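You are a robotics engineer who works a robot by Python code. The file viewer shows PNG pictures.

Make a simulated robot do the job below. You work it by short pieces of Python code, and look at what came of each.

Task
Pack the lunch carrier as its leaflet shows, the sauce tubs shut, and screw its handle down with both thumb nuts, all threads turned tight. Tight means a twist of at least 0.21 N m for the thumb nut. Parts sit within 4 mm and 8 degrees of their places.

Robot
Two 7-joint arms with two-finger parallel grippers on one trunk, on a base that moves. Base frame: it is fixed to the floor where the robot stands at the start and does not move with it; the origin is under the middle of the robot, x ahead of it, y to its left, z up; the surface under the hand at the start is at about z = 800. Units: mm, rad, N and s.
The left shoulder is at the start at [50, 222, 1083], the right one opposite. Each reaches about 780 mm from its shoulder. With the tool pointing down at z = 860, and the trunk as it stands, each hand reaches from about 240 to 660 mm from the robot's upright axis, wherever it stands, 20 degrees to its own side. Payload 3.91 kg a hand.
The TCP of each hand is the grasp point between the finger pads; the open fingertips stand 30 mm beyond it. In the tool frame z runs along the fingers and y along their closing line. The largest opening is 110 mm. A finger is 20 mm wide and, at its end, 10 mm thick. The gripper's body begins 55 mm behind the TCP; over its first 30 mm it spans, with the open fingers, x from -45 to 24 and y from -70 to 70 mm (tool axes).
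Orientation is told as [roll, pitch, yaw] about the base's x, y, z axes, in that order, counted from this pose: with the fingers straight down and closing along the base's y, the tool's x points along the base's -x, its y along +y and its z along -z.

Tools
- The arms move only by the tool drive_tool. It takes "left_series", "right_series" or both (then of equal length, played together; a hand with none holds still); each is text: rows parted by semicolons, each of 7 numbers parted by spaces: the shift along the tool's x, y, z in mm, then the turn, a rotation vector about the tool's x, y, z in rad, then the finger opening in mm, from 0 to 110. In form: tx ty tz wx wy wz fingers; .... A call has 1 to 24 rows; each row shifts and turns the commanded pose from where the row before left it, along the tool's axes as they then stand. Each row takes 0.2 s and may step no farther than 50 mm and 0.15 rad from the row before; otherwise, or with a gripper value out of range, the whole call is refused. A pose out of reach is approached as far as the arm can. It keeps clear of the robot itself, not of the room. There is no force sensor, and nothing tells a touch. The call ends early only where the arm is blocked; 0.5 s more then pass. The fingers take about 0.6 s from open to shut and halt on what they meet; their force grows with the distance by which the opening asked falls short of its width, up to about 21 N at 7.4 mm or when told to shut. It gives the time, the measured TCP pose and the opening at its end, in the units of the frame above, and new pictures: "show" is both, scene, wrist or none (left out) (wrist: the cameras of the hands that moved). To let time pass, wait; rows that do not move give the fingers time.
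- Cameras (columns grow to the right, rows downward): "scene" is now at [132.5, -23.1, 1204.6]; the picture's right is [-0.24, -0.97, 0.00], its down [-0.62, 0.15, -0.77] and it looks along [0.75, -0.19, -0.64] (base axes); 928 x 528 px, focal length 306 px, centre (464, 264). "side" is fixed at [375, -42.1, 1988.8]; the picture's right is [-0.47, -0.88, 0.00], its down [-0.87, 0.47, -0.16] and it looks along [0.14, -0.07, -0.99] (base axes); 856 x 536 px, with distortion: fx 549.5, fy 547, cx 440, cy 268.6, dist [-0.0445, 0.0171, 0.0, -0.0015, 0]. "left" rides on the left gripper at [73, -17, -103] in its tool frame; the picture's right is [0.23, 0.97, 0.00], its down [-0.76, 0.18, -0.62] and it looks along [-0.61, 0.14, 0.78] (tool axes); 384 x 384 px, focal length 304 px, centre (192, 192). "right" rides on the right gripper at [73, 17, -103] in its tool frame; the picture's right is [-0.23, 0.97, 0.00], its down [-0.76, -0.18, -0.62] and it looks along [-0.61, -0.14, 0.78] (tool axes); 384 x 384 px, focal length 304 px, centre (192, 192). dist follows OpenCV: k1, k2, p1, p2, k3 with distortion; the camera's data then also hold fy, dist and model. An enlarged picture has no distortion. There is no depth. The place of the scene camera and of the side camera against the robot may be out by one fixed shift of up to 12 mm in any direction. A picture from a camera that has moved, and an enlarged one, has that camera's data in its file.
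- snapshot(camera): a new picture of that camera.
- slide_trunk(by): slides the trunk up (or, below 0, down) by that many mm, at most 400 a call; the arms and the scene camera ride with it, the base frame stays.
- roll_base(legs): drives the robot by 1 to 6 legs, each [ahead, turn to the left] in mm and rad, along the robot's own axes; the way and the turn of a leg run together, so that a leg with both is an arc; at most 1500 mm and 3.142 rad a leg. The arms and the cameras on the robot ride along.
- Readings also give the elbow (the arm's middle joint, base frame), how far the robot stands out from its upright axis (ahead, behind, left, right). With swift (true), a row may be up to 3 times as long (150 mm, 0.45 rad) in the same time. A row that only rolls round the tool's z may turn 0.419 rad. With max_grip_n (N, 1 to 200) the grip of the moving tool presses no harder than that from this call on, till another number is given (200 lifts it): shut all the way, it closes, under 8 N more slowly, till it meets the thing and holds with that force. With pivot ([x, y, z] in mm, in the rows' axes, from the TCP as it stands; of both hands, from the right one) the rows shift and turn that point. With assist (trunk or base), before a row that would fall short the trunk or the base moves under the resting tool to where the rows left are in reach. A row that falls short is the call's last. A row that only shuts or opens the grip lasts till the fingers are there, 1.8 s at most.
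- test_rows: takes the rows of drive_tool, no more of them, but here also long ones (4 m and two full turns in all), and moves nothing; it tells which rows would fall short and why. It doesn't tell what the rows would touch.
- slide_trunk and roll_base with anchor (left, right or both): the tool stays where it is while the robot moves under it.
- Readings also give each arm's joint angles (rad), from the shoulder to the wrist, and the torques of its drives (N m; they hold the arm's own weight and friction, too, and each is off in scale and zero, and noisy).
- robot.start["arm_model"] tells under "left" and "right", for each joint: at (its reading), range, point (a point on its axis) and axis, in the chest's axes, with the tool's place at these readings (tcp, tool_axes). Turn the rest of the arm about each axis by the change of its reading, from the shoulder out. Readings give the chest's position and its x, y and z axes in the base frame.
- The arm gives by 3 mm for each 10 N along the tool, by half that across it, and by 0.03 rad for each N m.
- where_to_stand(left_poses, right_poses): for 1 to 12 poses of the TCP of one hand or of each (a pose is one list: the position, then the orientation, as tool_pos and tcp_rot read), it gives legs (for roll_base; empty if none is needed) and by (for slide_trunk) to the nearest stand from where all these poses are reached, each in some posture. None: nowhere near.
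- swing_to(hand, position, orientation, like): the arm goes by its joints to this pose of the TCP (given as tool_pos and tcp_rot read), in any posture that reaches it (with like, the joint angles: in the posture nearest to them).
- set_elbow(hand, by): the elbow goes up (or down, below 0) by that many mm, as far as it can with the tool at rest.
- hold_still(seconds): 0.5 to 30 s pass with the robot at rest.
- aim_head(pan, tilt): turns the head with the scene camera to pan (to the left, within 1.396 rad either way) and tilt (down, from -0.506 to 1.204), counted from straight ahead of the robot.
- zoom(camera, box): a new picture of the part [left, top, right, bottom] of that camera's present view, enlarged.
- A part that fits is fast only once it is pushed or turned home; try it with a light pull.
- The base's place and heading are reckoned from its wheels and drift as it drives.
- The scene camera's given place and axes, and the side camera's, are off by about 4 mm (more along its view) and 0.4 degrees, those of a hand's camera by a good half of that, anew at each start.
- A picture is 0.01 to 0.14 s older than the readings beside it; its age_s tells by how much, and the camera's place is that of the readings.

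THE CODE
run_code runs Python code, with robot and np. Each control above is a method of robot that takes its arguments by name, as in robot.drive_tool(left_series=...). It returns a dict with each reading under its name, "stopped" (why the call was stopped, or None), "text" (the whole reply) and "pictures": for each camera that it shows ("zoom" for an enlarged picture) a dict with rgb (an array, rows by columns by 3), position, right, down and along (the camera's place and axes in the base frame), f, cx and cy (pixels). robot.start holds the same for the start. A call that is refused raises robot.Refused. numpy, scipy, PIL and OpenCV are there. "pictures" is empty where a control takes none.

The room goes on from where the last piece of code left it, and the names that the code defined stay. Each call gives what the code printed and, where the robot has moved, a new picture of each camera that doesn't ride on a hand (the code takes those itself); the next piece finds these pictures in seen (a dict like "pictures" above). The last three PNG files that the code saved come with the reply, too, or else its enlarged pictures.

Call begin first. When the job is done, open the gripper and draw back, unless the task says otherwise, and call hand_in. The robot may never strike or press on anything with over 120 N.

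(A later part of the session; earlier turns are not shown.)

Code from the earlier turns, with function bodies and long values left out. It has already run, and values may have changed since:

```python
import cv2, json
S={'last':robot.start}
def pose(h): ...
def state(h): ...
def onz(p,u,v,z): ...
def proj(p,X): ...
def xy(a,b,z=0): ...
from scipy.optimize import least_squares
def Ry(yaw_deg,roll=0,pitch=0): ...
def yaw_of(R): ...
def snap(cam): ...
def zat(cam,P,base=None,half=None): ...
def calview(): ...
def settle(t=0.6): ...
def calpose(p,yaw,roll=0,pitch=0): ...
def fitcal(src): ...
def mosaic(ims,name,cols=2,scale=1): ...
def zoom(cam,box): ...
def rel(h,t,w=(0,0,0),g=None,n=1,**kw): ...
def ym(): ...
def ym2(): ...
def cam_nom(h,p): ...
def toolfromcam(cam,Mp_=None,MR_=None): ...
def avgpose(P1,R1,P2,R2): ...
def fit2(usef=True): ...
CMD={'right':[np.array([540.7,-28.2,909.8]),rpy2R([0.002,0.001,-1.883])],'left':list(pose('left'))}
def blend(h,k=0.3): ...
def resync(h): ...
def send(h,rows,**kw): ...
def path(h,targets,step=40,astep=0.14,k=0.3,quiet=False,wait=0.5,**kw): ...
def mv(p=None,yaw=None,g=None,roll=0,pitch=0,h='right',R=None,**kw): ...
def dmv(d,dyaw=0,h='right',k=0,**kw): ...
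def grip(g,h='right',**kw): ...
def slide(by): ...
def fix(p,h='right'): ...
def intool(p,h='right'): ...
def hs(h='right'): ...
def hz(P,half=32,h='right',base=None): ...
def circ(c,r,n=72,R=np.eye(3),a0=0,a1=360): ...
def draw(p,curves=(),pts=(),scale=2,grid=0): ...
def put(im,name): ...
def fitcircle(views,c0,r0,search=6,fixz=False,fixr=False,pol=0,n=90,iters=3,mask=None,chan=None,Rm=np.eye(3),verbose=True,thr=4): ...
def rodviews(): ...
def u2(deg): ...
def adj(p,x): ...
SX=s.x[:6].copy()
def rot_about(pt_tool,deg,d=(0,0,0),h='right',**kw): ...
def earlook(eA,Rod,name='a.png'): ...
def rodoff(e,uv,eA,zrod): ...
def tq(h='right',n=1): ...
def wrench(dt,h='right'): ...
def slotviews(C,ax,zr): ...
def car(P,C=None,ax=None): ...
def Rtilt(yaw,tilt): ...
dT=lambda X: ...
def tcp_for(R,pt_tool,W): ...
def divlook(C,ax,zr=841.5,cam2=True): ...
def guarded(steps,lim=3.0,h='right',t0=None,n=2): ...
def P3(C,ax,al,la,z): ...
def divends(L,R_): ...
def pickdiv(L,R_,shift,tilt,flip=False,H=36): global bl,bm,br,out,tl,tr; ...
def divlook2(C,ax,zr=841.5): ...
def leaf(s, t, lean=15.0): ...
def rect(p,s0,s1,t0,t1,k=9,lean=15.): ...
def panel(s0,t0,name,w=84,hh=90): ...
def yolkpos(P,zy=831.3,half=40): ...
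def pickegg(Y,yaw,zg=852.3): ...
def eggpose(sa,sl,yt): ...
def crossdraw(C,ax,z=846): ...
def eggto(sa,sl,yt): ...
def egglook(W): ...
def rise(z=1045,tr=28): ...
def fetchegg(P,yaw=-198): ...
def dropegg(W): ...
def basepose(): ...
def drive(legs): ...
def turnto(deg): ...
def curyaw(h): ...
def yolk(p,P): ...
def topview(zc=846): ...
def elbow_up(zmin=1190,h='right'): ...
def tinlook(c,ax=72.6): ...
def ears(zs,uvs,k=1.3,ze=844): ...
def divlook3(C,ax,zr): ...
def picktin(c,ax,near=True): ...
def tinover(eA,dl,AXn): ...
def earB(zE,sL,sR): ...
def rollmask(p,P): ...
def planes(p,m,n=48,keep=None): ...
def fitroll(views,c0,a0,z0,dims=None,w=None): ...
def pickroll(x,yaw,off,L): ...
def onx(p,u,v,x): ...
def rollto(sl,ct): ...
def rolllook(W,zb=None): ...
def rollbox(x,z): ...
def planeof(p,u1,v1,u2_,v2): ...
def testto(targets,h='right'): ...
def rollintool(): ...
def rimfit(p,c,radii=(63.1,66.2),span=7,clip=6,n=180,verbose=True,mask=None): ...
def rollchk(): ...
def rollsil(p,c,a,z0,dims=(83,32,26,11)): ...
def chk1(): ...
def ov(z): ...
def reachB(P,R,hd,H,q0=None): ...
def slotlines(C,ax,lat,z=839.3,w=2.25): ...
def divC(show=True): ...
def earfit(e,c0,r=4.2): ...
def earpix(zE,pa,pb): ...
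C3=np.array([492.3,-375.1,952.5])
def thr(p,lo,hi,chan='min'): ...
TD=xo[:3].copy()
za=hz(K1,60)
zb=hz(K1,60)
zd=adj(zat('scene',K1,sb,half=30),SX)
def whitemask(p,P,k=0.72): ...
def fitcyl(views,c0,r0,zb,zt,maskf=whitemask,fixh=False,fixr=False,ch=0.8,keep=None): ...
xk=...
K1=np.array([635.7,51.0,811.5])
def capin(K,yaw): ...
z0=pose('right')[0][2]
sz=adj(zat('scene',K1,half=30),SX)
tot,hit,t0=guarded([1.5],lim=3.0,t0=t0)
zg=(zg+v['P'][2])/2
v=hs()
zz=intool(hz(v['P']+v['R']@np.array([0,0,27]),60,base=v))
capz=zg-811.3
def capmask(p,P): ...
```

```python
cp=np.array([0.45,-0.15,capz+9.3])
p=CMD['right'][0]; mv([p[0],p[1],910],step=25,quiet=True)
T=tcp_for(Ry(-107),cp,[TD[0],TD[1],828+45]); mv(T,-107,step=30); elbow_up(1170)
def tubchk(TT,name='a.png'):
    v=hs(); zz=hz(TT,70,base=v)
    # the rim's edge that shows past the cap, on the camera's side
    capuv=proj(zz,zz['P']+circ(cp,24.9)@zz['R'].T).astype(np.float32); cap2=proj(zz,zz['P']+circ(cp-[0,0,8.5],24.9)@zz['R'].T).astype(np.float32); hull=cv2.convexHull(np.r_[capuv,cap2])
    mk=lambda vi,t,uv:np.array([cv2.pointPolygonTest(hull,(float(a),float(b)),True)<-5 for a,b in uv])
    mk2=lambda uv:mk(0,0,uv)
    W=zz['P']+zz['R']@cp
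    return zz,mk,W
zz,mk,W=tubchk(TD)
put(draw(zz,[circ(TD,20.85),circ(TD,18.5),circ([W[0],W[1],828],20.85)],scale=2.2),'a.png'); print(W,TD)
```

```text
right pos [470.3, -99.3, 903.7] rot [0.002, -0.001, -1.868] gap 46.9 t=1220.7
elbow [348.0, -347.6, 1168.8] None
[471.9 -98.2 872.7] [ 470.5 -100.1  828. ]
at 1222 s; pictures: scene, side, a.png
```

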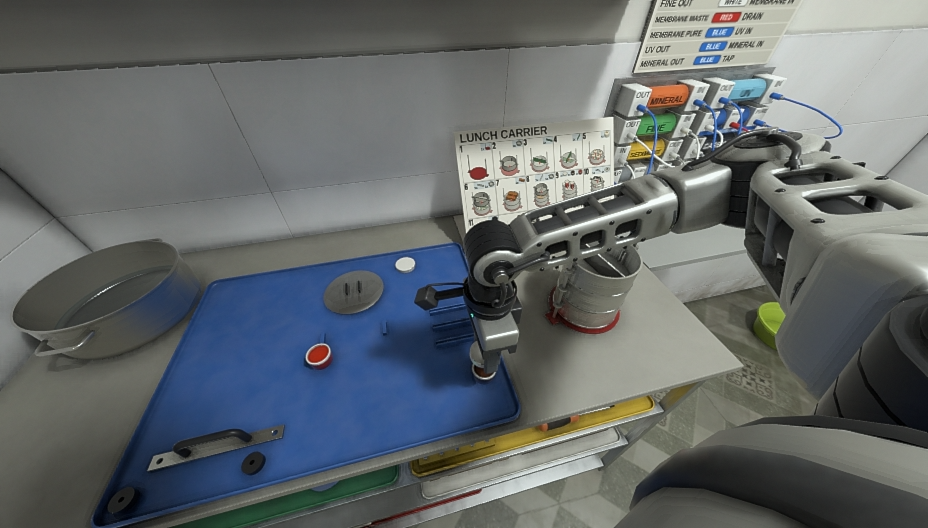

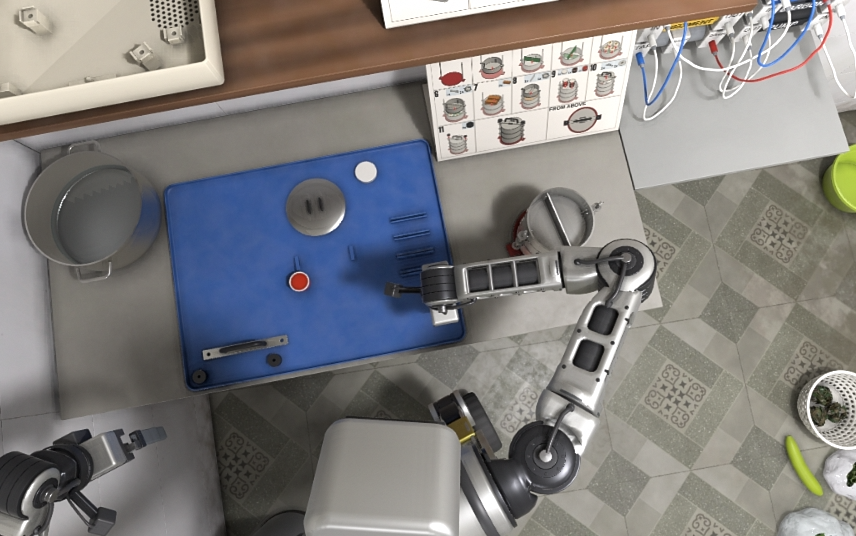

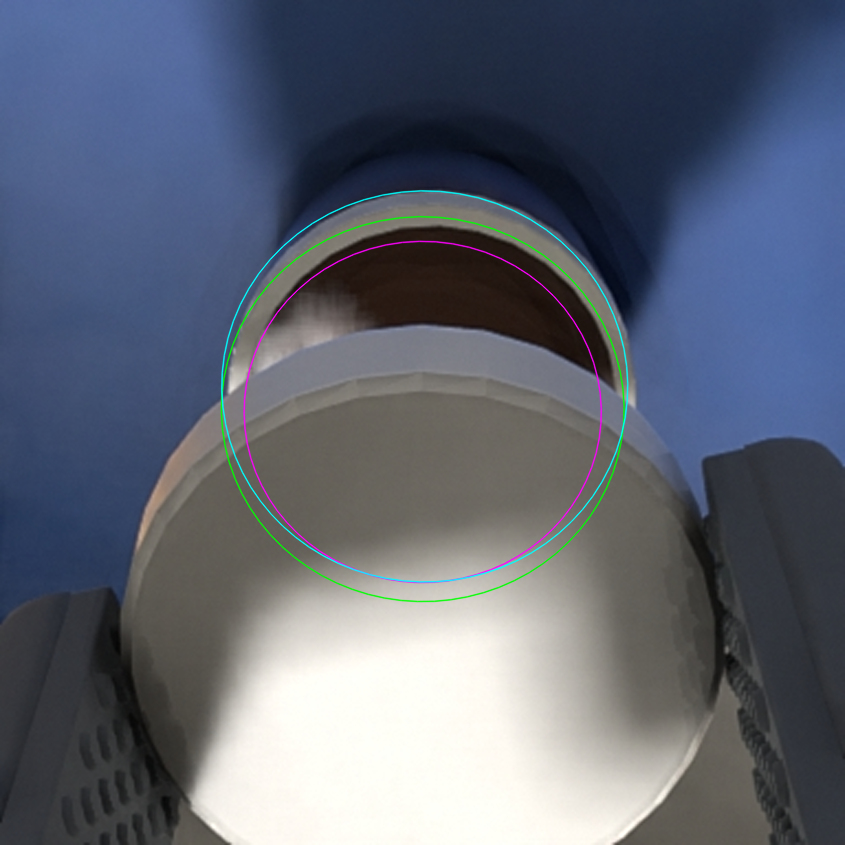

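```python
def tubfit(TT,ri=18.65,show=True):
    zz,mk,W=tubchk(TT)
    q=dict(zz); a=zz['rgb'].astype(np.float32); g=np.log(a[...,1]+8)*60; q['rgb']=np.dstack([g]*3)
    c=rimfit(q,TT,radii=(ri,),span=3.5,verbose=False,clip=8,mask=lambda uv:mk(0,0,uv))
    x=fitcircle([q],c,ri,search=4,fixz=True,fixr=True,pol=1,mask=mk)
    d=x[:3]-W; print('tub - cap',np.round(d,2).tolist())
    if show: put(draw(zz,[circ(x[:3],ri),circ(x[:3],20.85)],scale=2.2),'a.png')
    return x[:3],d*[1,1,0]
x,d=tubfit(TD+[1.3,1,0])
```

```text
circle [472.0, -99.52, 828.0, 18.65] n [34] med res 0.25
tub - cap [0.08, -1.36, -44.72]
at 1222 s; pictures: a.png
```

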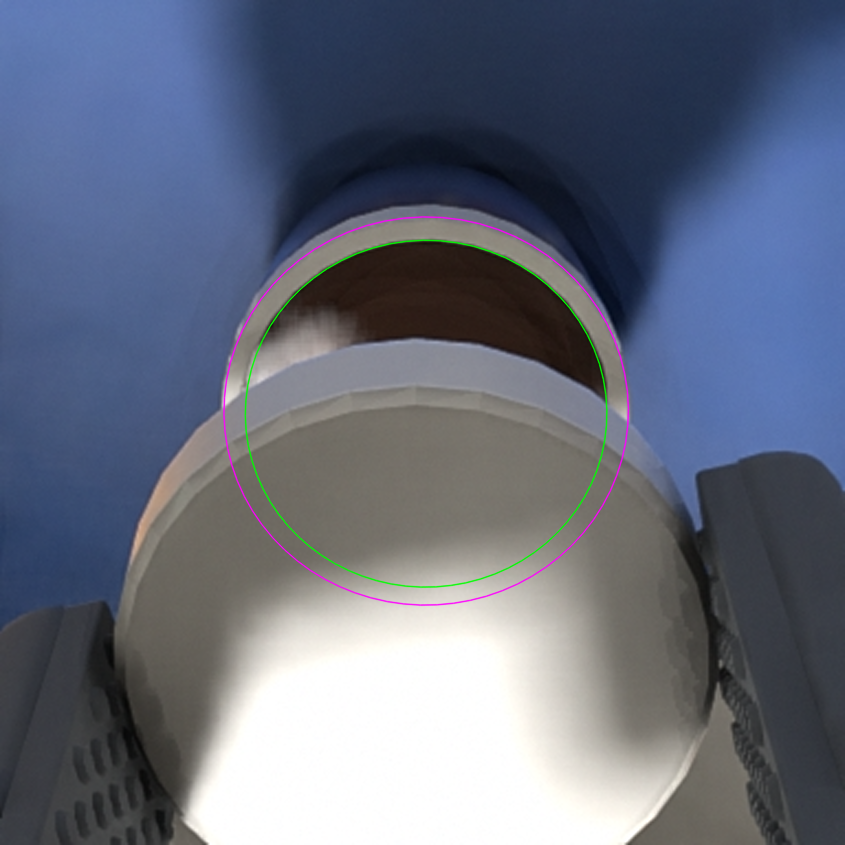

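```python
TD=x.copy()
dmv(0.8*d+[0,0,-8],step=8); x,d=tubfit(TD)
for i in range(2):
    if np.linalg.norm(d)>0.4:
        dmv(0.7*d+[0,0,-2],step=8); x,d=tubfit(TD)
```

```text
right pos [472.7, -101.4, 896.7] rot [-0.005, -0.001, -1.869] gap 46.9 t=1223.3
circle [471.73, -99.39, 828.0, 18.65] n [36] med res 0.26
tub - cap [-0.43, 2.04, -36.54]
right pos [473.1, -101.5, 894.6] rot [-0.005, -0.001, -1.869] gap 46.9 t=1224.5
circle [471.07, -99.52, 828.0, 18.65] n [33] med res 0.25
tub - cap [-1.06, 1.31, -34.2]
right pos [472.3, -99.8, 892.9] rot [-0.005, -0.001, -1.869] gap 46.9 t=1225.5
circle [471.29, -99.71, 828.0, 18.65] n [28] med res 0.25
tub - cap [-0.86, -0.18, -33.03]
at 1226 s; pictures: scene, side, a.png
```

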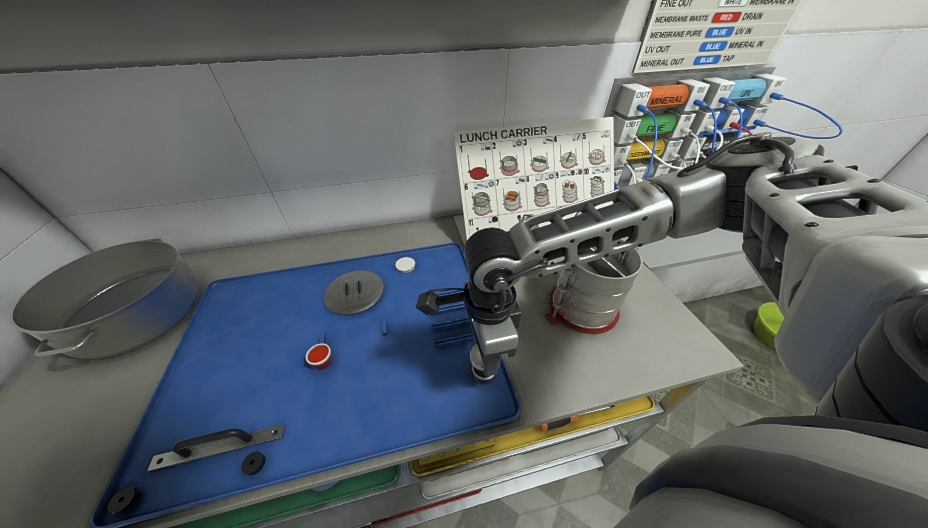

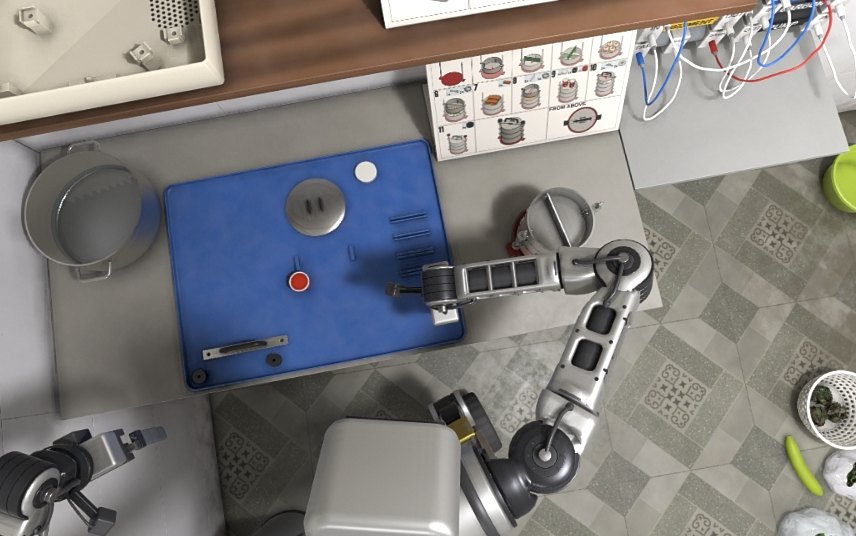

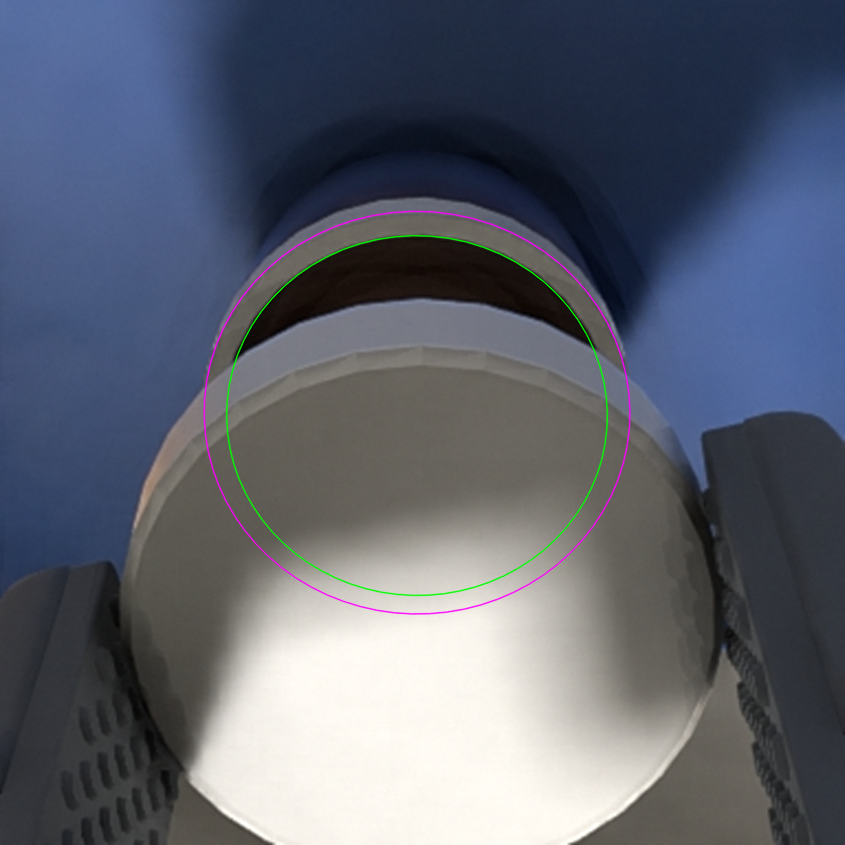

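```python
for i in range(3):
    if np.linalg.norm(d)>0.4:
        dmv(0.75*d,step=8); x,d=tubfit(TD)
zc=(pose('right')[0]+pose('right')[1]@cp)[2]; print(zc)
slide(-(zc-832))
sz0=adj(zat('scene',TD,half=28),SX); v0=hs()
tot,hit,t0=guarded([2,1.5,1.5,1,1,1,1,1,1,1,1],lim=4.0)
sz=adj(zat('scene',TD,half=28),SX); zz=hz(TD,70)
mosaic([sz0['rgb'][:,200:728],sz['rgb'][:,200:728],draw(zz,scale=1.375)],'a.png',3)
```

```text
right pos [471.4, -101.5, 893.2] rot [-0.005, -0.001, -1.869] gap 46.9 t=1226.4
circle [470.75, -100.34, 828.0, 18.65] n [31] med res 0.26
tub - cap [-0.18, 0.9, -32.68]
right pos [471.0, -99.0, 892.3] rot [-0.005, -0.001, -1.869] gap 46.9 t=1227.4
circle [471.46, -99.75, 828.0, 18.65] n [28] med res 0.22
tub - cap [0.2, -0.59, -32.37]
right pos [471.0, -99.2, 892.3] rot [-0.005, -0.001, -1.869] gap 46.9 t=1228.2
circle [471.46, -99.77, 828.0, 18.65] n [28] med res 0.25
tub - cap [0.2, -0.45, -32.37]
860.0721464847481
  down 2.0 z 862.2 F [-0.5  0.1  0.1]
  down 3.5 z 860.0 F [ 0.1 -0.1 -0.1]
  down 5.0 z 859.0 F [ 0.1 -0.  -0.3]
  down 6.0 z 857.1 F [-0.3 -0.7  1. ]
  down 7.0 z 857.7 F [-0.  -0.3 -0.1]
  down 8.0 z 856.9 F [ 0.3 -0.3  0.1]
  down 9.0 z 854.7 F [-0.2 -0.6  0.1]
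  down 10.0 z 854.3 F [ 0.2 -0.1  0.2]
  down 11.0 z 852.8 F [ 0.1  0.2 -0.4]
  down 12.0 z 852.9 F [-0.1 -0.9  2.4]
  down 13.0 z 852.8 F [-0.1 -0.7  4.1]
at 1249 s; pictures: scene, side, a.png
```

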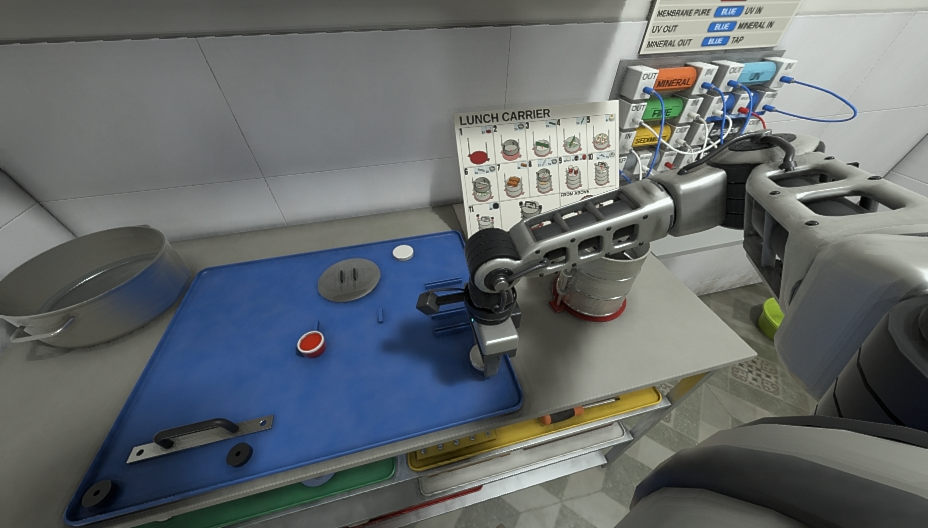

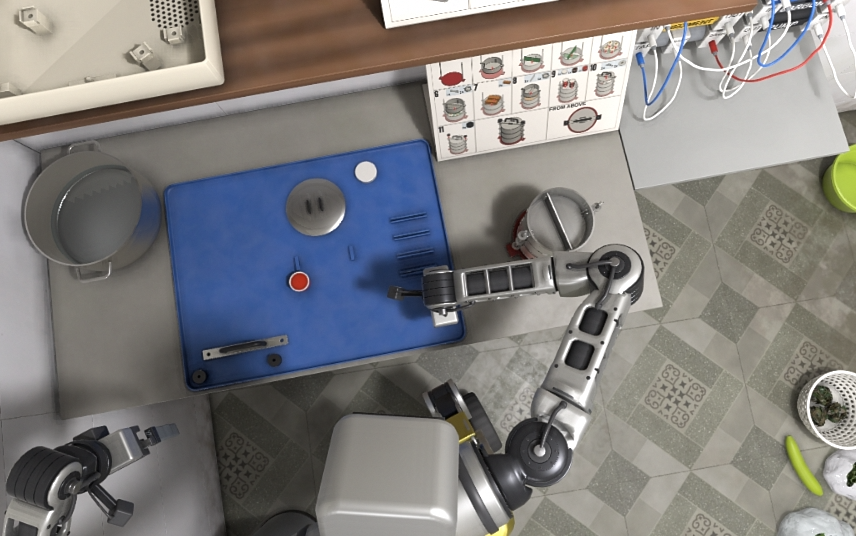

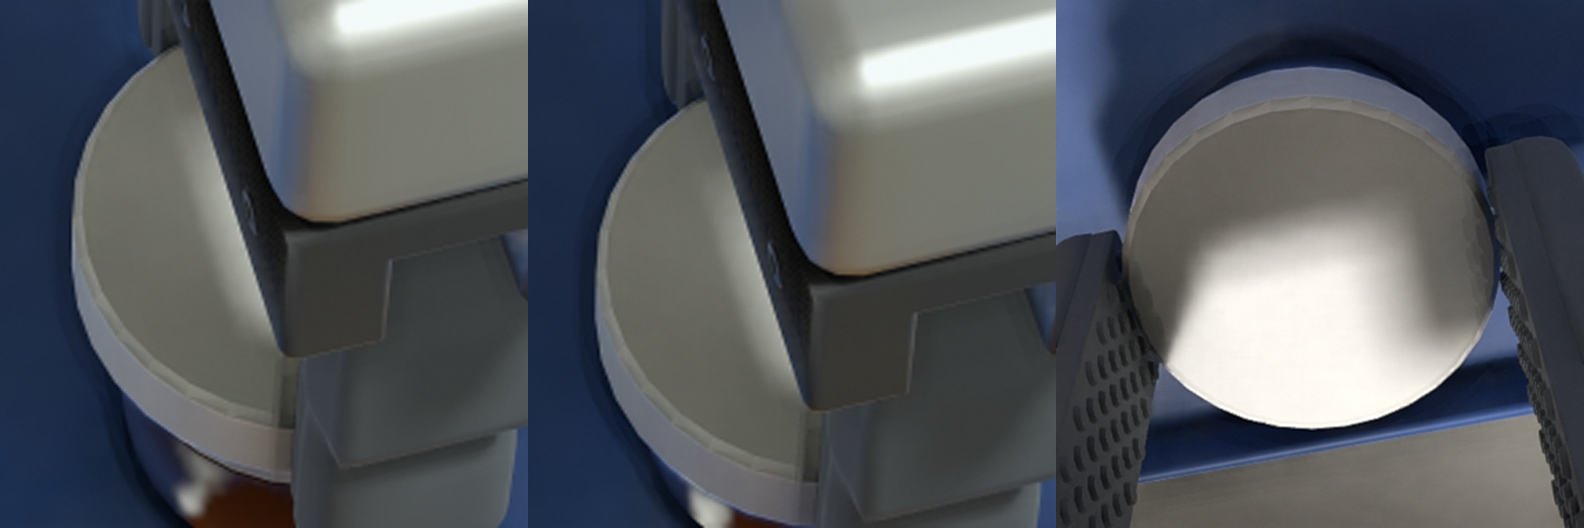

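```python
grip(0,max_grip_n=200)
tot2,hit,t0=guarded([1,1,1,1,1,1],lim=14.0,t0=t0)
slide(tot2+2+14)
print(wrench(tq(n=3)-t0),state('right'))
sz=adj(zat('scene',TD,half=34),SX); zz=hz(TD,80)
sd=zat('side',TD,half=40)
mosaic([sz['rgb'][:,200:728],draw(zz,scale=1.375)],'a.png',2)
```

```text
gap 47.1
  down 1.0 z 852.8 F [0.6 0.2 6.8]
  down 2.0 z 852.7 F [-0.6 -1.4 10. ]
  down 3.0 z 852.7 F [-0.1  0.2 12.1]
  down 4.0 z 852.6 F [-0.5 -0.5 13.8]
  down 5.0 z 852.5 F [-0.6 -0.8 15.3]
[-0.1 -0.4  0. ] right pos [471.7, -100.7, 866.3] rot [-0.005, 0.0, -1.87] gap 47.0 t=1261.0
at 1261 s; pictures: scene, side, a.png
```

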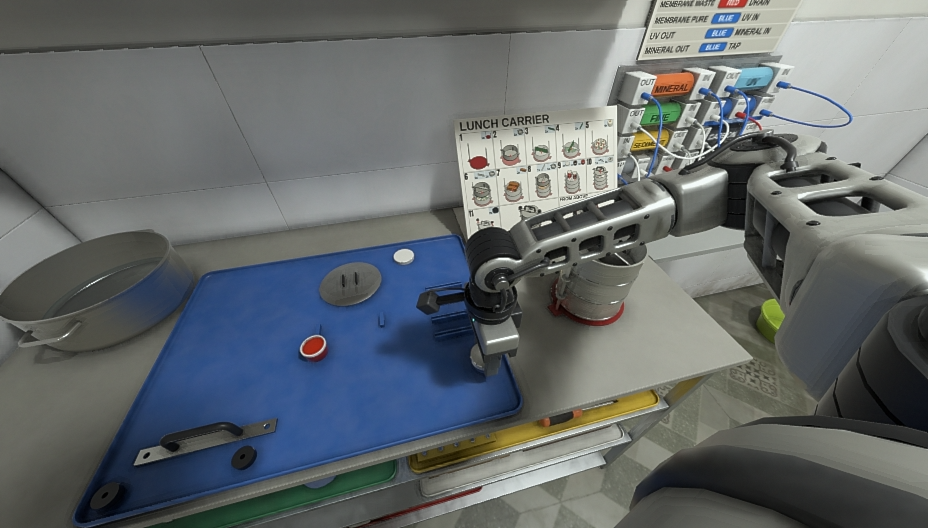

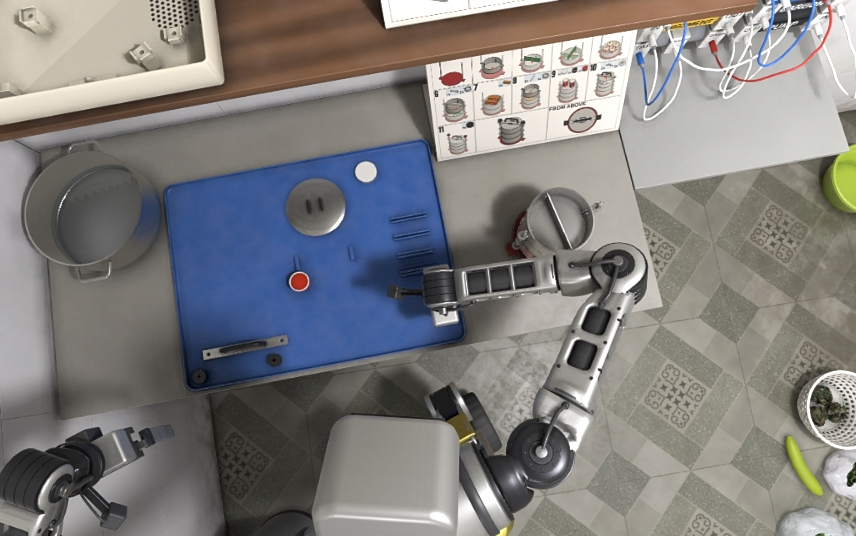

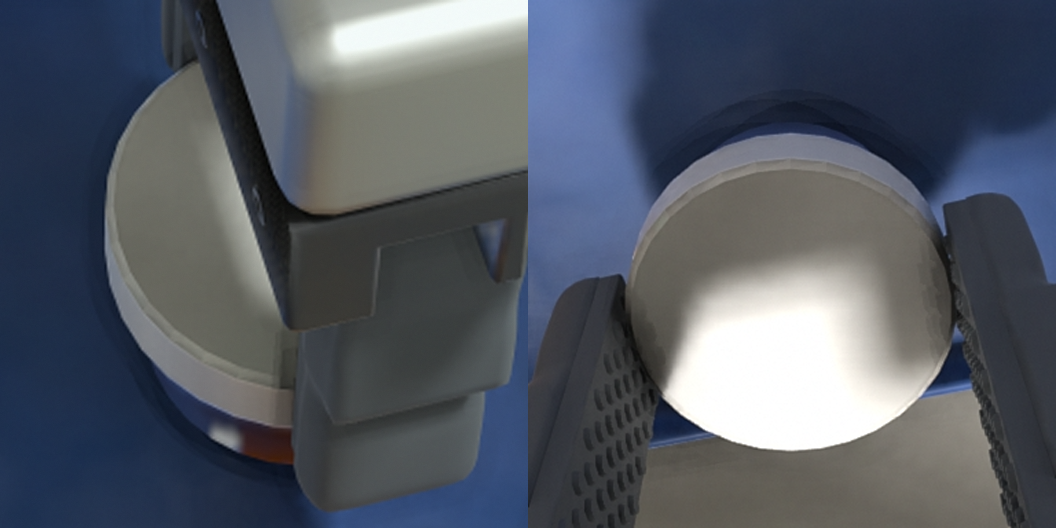

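```python
slide(12)
v=hs(); zz=intool(hz(v['P']+v['R']@np.array([0,0,27]),60,base=v))
sz=adj(zat('scene',v['P']-[0,0,40],half=34),SX)
Wb=v['P']+v['R']@np.array([0.45,-0.15,852.7-802])
mosaic([draw(zz,[circ([0.45,-0.15,capz+0.8],24.2),circ([0.45,-0.15,capz+9.3],24.2),circ([0.45,-0.15,852.7-802],20)],scale=1.8),draw(sz,[circ(Wb,20),circ([TD[0],TD[1],802],20)],scale=1.31)[:,260:960]],'a.png')
```

```text
at 1262 s; pictures: scene, side, a.png
```

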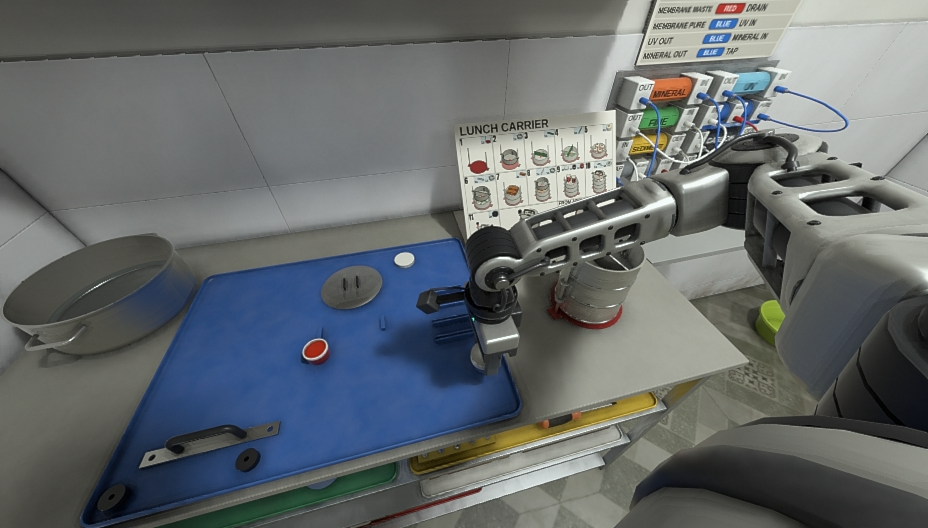

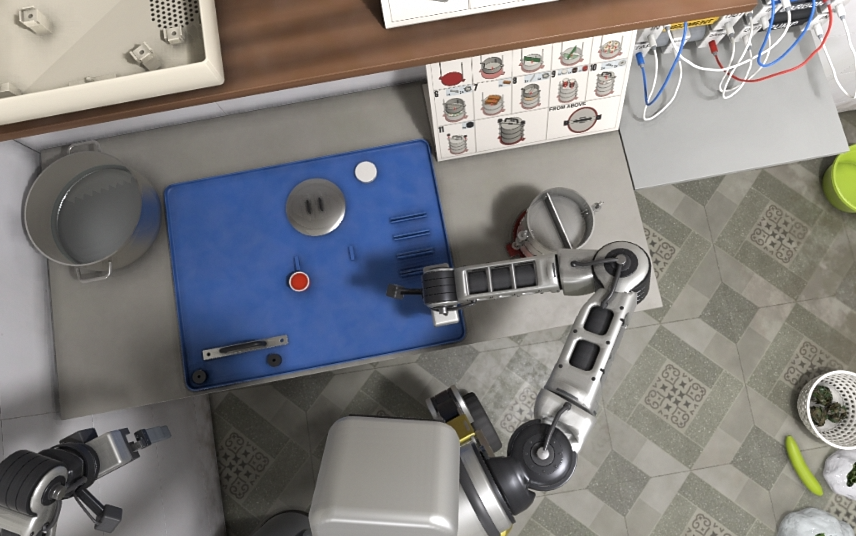

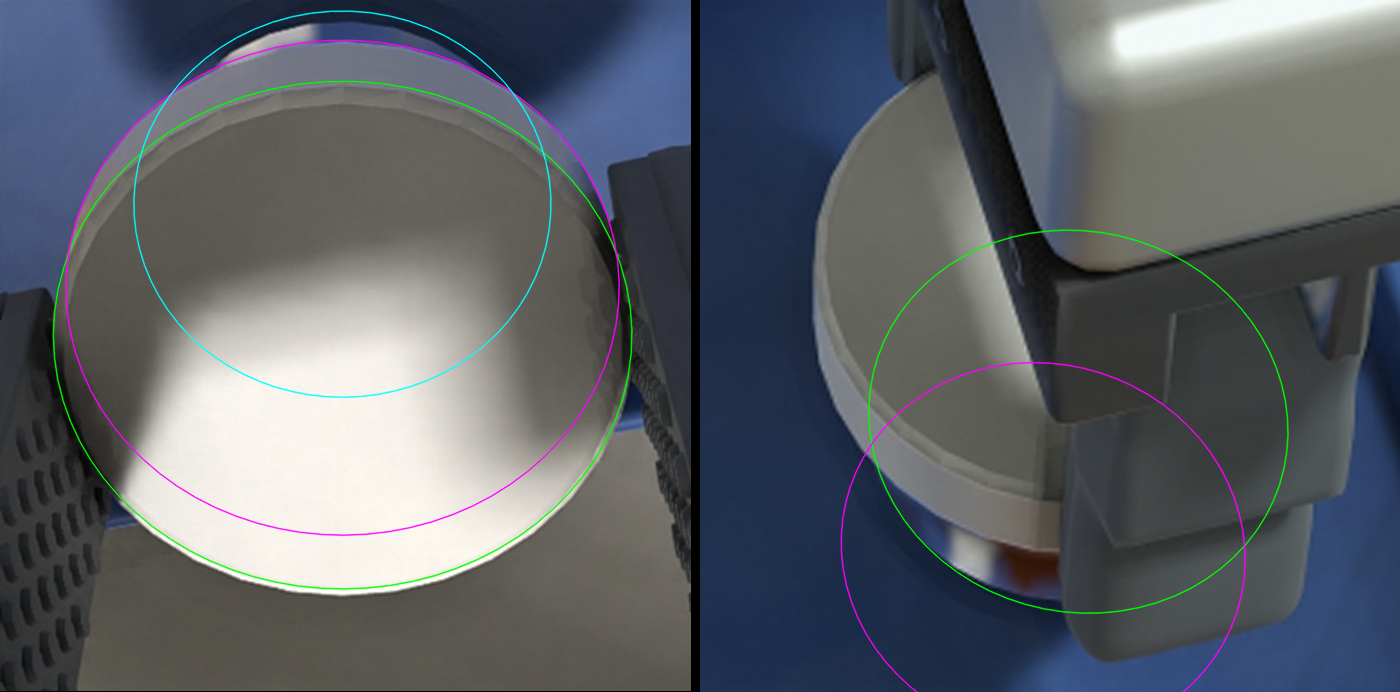

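```python
a3=83.6; tb=np.array([0.3,-0.15,50.5]); yaw=a3-180
p=CMD['right'][0]; mv([p[0],p[1],960],step=20,quiet=True); mv([p[0]+10,p[1]-30,1060],yaw,step=25,quiet=True)
T=tcp_for(Ry(yaw),tb,P3(C3,a3,-29.5,0,1009)); mv(T,yaw,step=25,quiet=True)
mv(T-[0,0,48],yaw,step=15)
def tubpos(name='a.png'):
    v=hs(); z=hz(P3(C3,a3,0,0,945),150,base=v); C=rimfit(z,C3,span=3)
    W=v['P']+v['R']@tb; e=car(W,C,a3); print('tub',e,'by C3',car(W,C3,a3))
    sz=adj(zat('scene',P3(C3,a3,0,0,955),half=80),SX)
    mosaic([draw(z,[circ(C,66.2),circ(C,63.1),np.array([P3(C,a3,0,l,942) for l in (-60.3,60.3)])],scale=1.6),draw(sz,scale=1.16)[:,230:844]],name); return e
e=tubpos()
```

```text
right pos [489.2, -405.2, 1010.6] rot [-0.001, -0.002, -1.68] gap 47.0 t=1271.2
rim [492.6, -375.1, 952.5] score 160.7
tub [-30.1   0.5 959.9] by C3 [-30.1   0.8 959.9]
at 1271 s; pictures: scene, side, a.png
```

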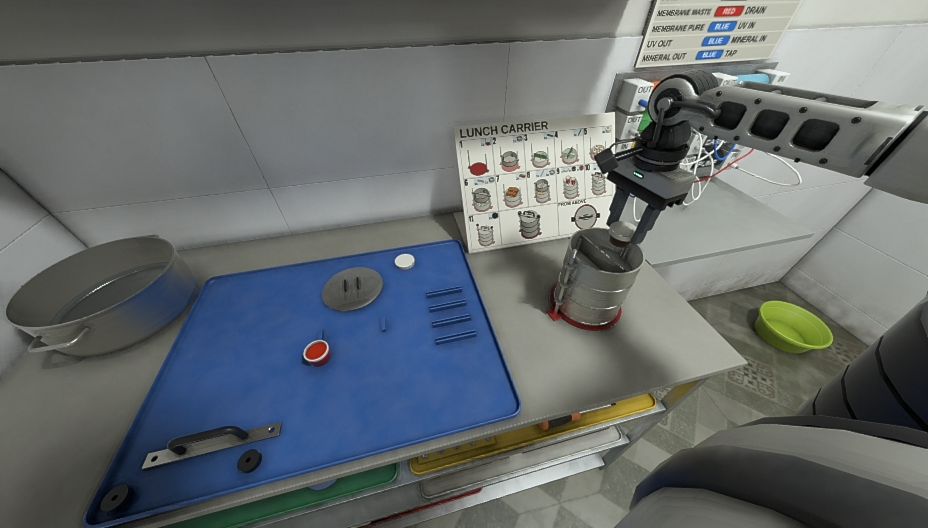

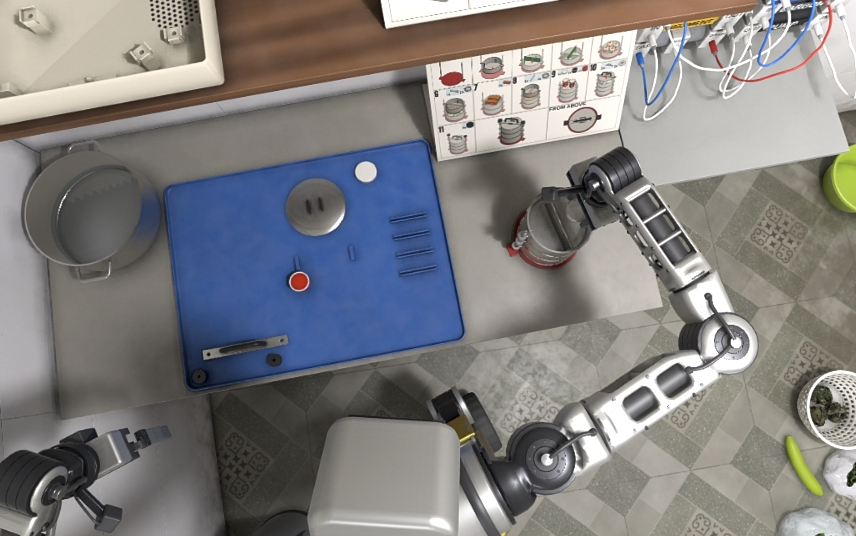

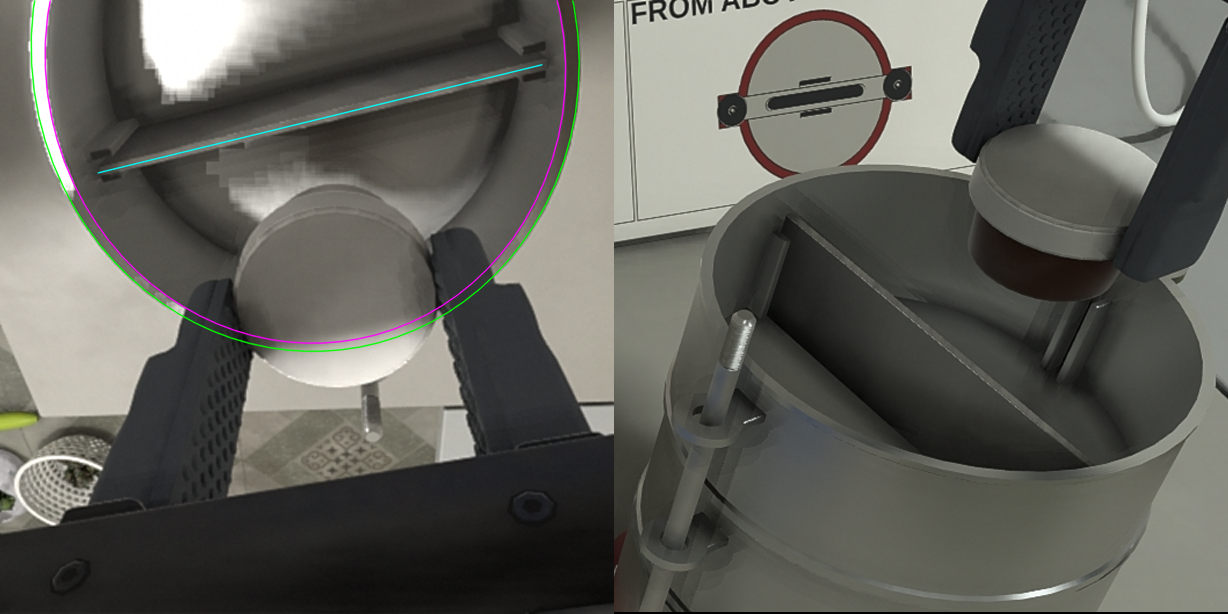

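```python
dmv(0.7*u2(a3)-0.3*u2(a3-90)+[0,0,-15],step=10); e=tubpos()
if abs(e[0]+29.3)<0.9 and abs(e[1])<1.2:
    tot,hit,t0=guarded([e[2]-924,4,3,4,3,2,1,1,1,1],lim=2.5)
    e=tubpos()
```

```text
right pos [490.9, -405.6, 995.0] rot [-0.001, -0.002, -1.68] gap 47.0 t=1272.5
rim [493.2, -376.0, 952.5] score 156.1
tub [-29.2   0.9 945.2] by C3 [-30.    1.9 945.2]
  down 21.2 z 973.7 F [0.2 0.1 0.2]
  down 25.2 z 969.7 F [0.2 0.6 0.1]
  down 28.2 z 966.0 F [0.2 0.3 0.5]
  down 32.2 z 962.1 F [0.2 0.5 0.2]
  down 35.2 z 959.5 F [ 0.5 -0.   0.2]
  down 37.2 z 956.2 F [ 0.3 -0.   0.3]
  down 38.2 z 956.3 F [0.3 0.6 0.3]
  down 39.2 z 955.9 F [1.2 0.2 1.6]
  down 40.2 z 955.6 F [0.2 0.2 5. ]
rim [492.8, -375.7, 952.5] score 90.0
tub [-29.5   0.8 905.9] by C3 [-30.    1.3 905.9]
at 1289 s; pictures: scene, side, a.png
```

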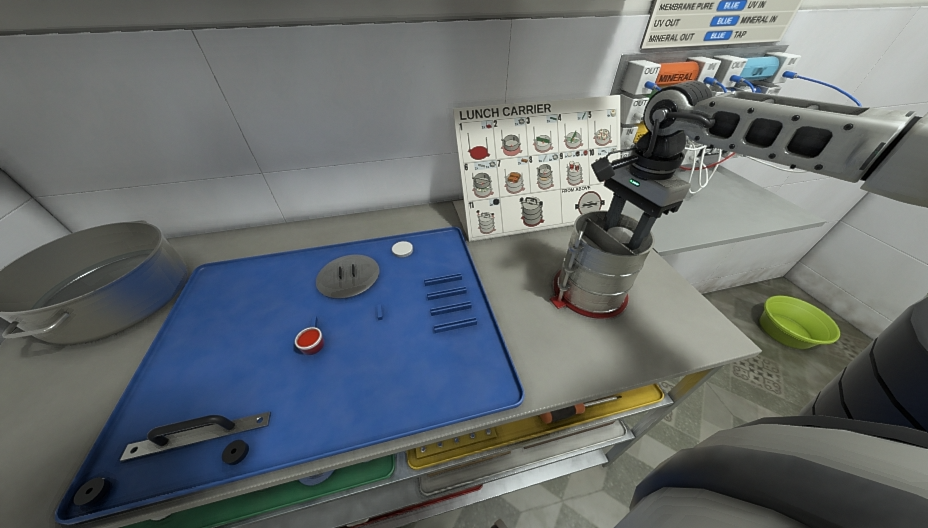

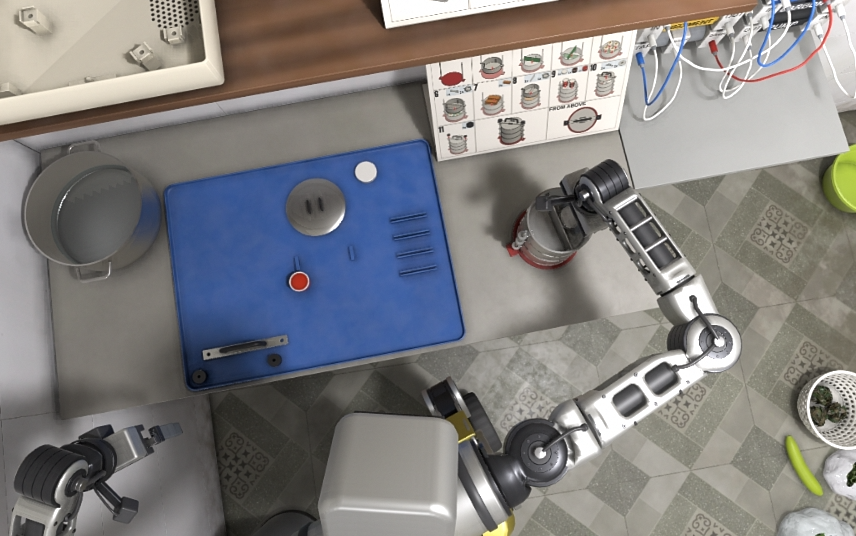

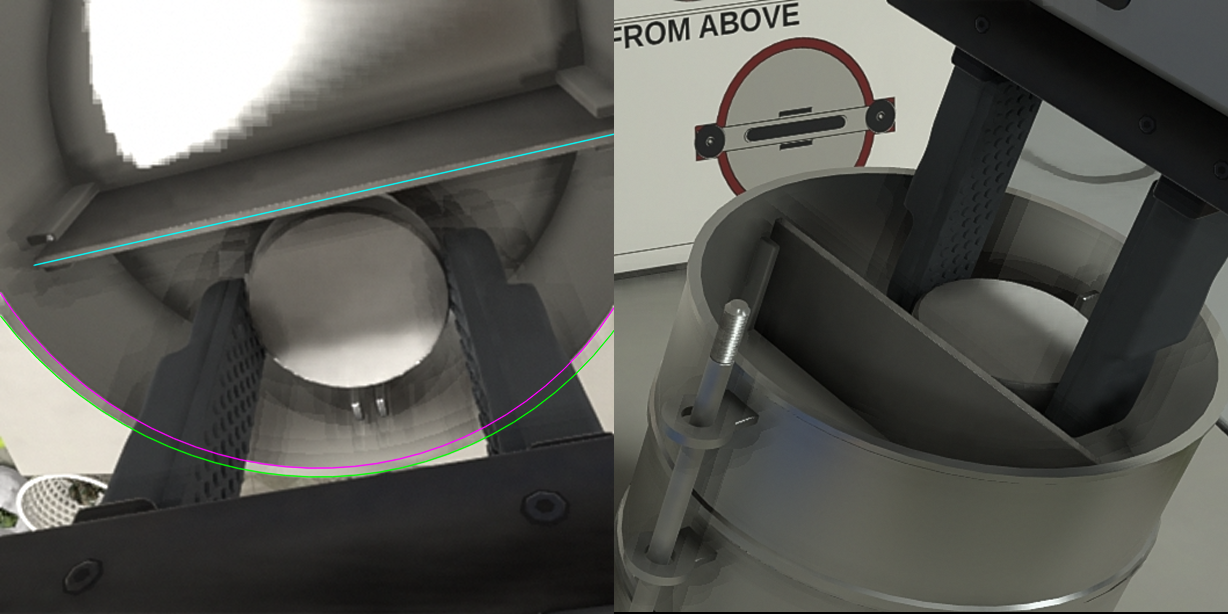

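```python
slide(1.3); grip(56); slide(20)
rise(1060,25)
mv(P3(C3,a3,12,-12,1060),yaw,g=70,step=20)
v=hs(); z=hz(P3(C3,a3,0,0,945),130,base=v); C=rimfit(z,C3,span=3)
put(draw(z,[circ(C,66.2),circ(P3(C,a3,-29.6,0,933.3),24.2)],scale=2.2),'a.png')
mv([540,-150,1060],-130,step=30,quiet=True); elbow_up()
turnto(24); resync('right')
sb=adj(snap('scene'),SX); K2=xy(797,165,811.5); zk=adj(zat('scene',K2,sb,half=30),SX); xk=fitcyl([zk],K2,24,802,811.5,fixh=True)
TR=xy(573,342,828); zr=adj(zat('scene',TR,sb,half=30),SX)
mosaic([draw(zk,[circ([xk[0],xk[1],811],24)],scale=1)[:,200:728],draw(zr,[circ(TR,20.85)],scale=1)[:,200:728]],'b.png')
```

```text
gap 55.7
right pos [482.5, -363.8, 1058.6] rot [0.001, -0.002, -1.681] gap 70.0 t=1297.3
rim [492.5, -375.5, 952.5] score 228.6
base [138.2 120.2   0. ] 24.52 right pos [615.8, 40.5, 1058.7] rot [-0.002, -0.003, -1.833] gap 70.0 t=1302.5 [519.3, -229.8, 1209.2]
cyl [813.91, -88.58, 24.19, 811.5] res 0.08
at 1303 s; pictures: scene, side, a.png, b.png
```

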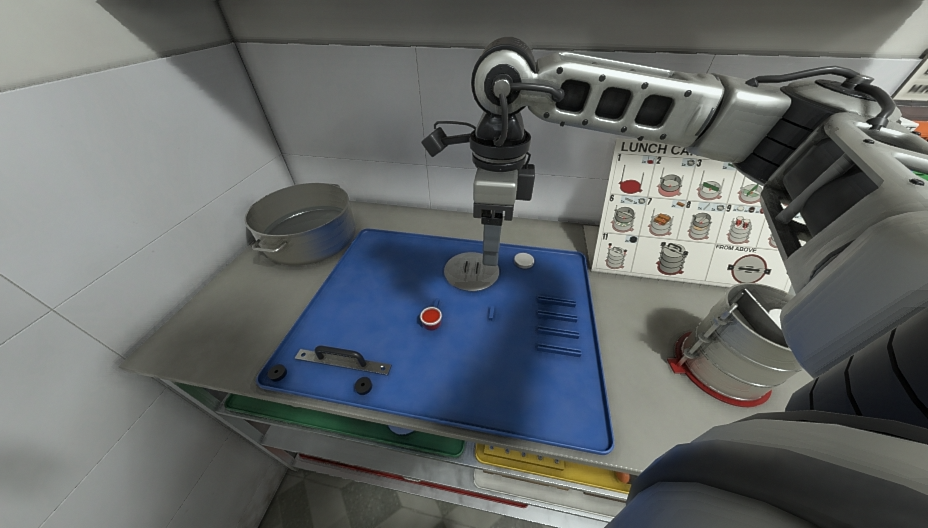

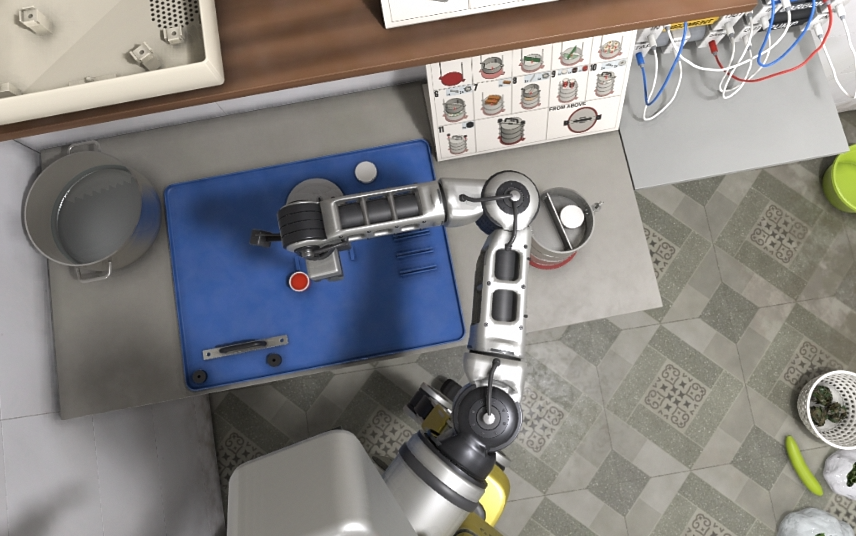

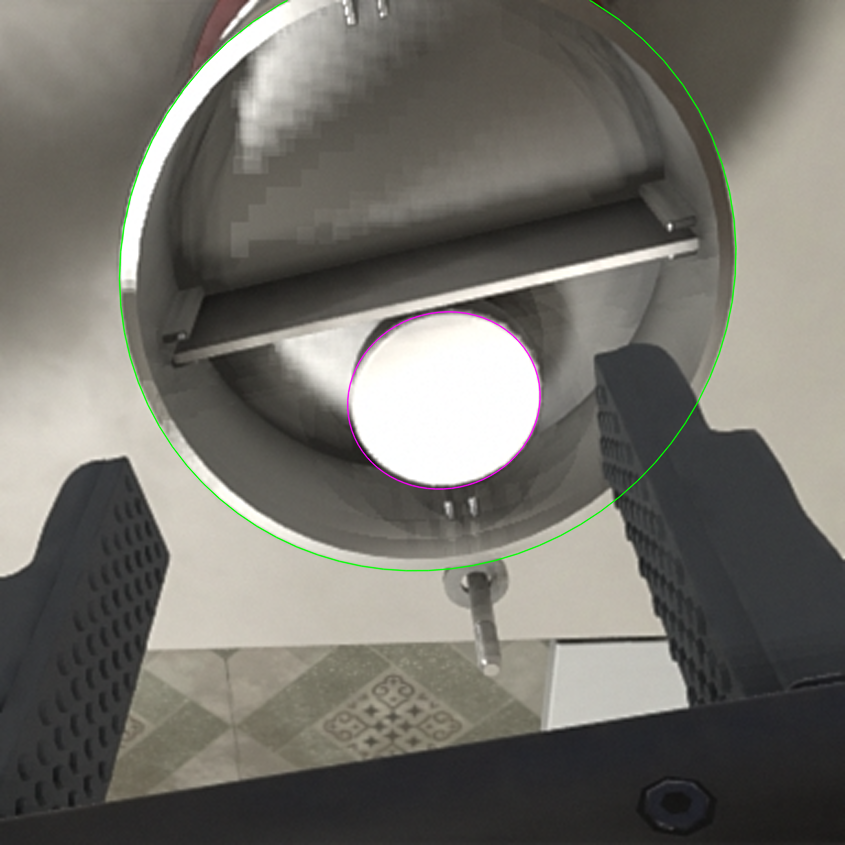

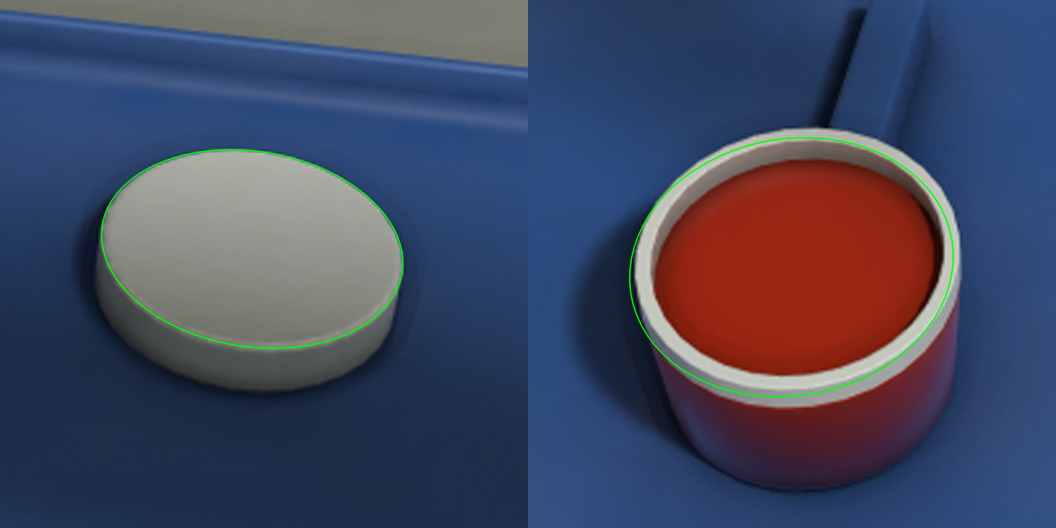

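```python
K2=np.array([xk[0],xk[1],811.5]); yaw=-107
mv([700,-20,990],yaw,g=60,step=30,quiet=True)
mv([K2[0],K2[1],900],yaw,step=30)
v=hs(); zz=hz(K2,80,base=v); x=fitcyl([zz],K2,24.55,802,811.1,fixh=True); K2[:2]=x[:2]
fing=[np.array([K2*[1,1,0]+u2(yaw+90)*s*a+u2(yaw+180)*b+[0,0,803] for a,b in ((30,-10),(30,10),(41,10),(41,-10),(30,-10))]) for s in (1,-1)]
put(draw(zz,fing,scale=2),'a.png'); print(S['last']['right_joint angles'],S['last']['right_elbow'])
```

```text
right pos [811.7, -88.7, 900.0] rot [0.0, -0.001, -1.865] gap 60.1 t=1307.6
cyl [808.96, -87.91, 24.39, 811.1] res 0.05
[1.283, 0.867, -1.473, 0.827, -1.627, 1.356, -0.89] [545.7, -177.0, 1151.9]
at 1308 s; pictures: scene, side, a.png
```

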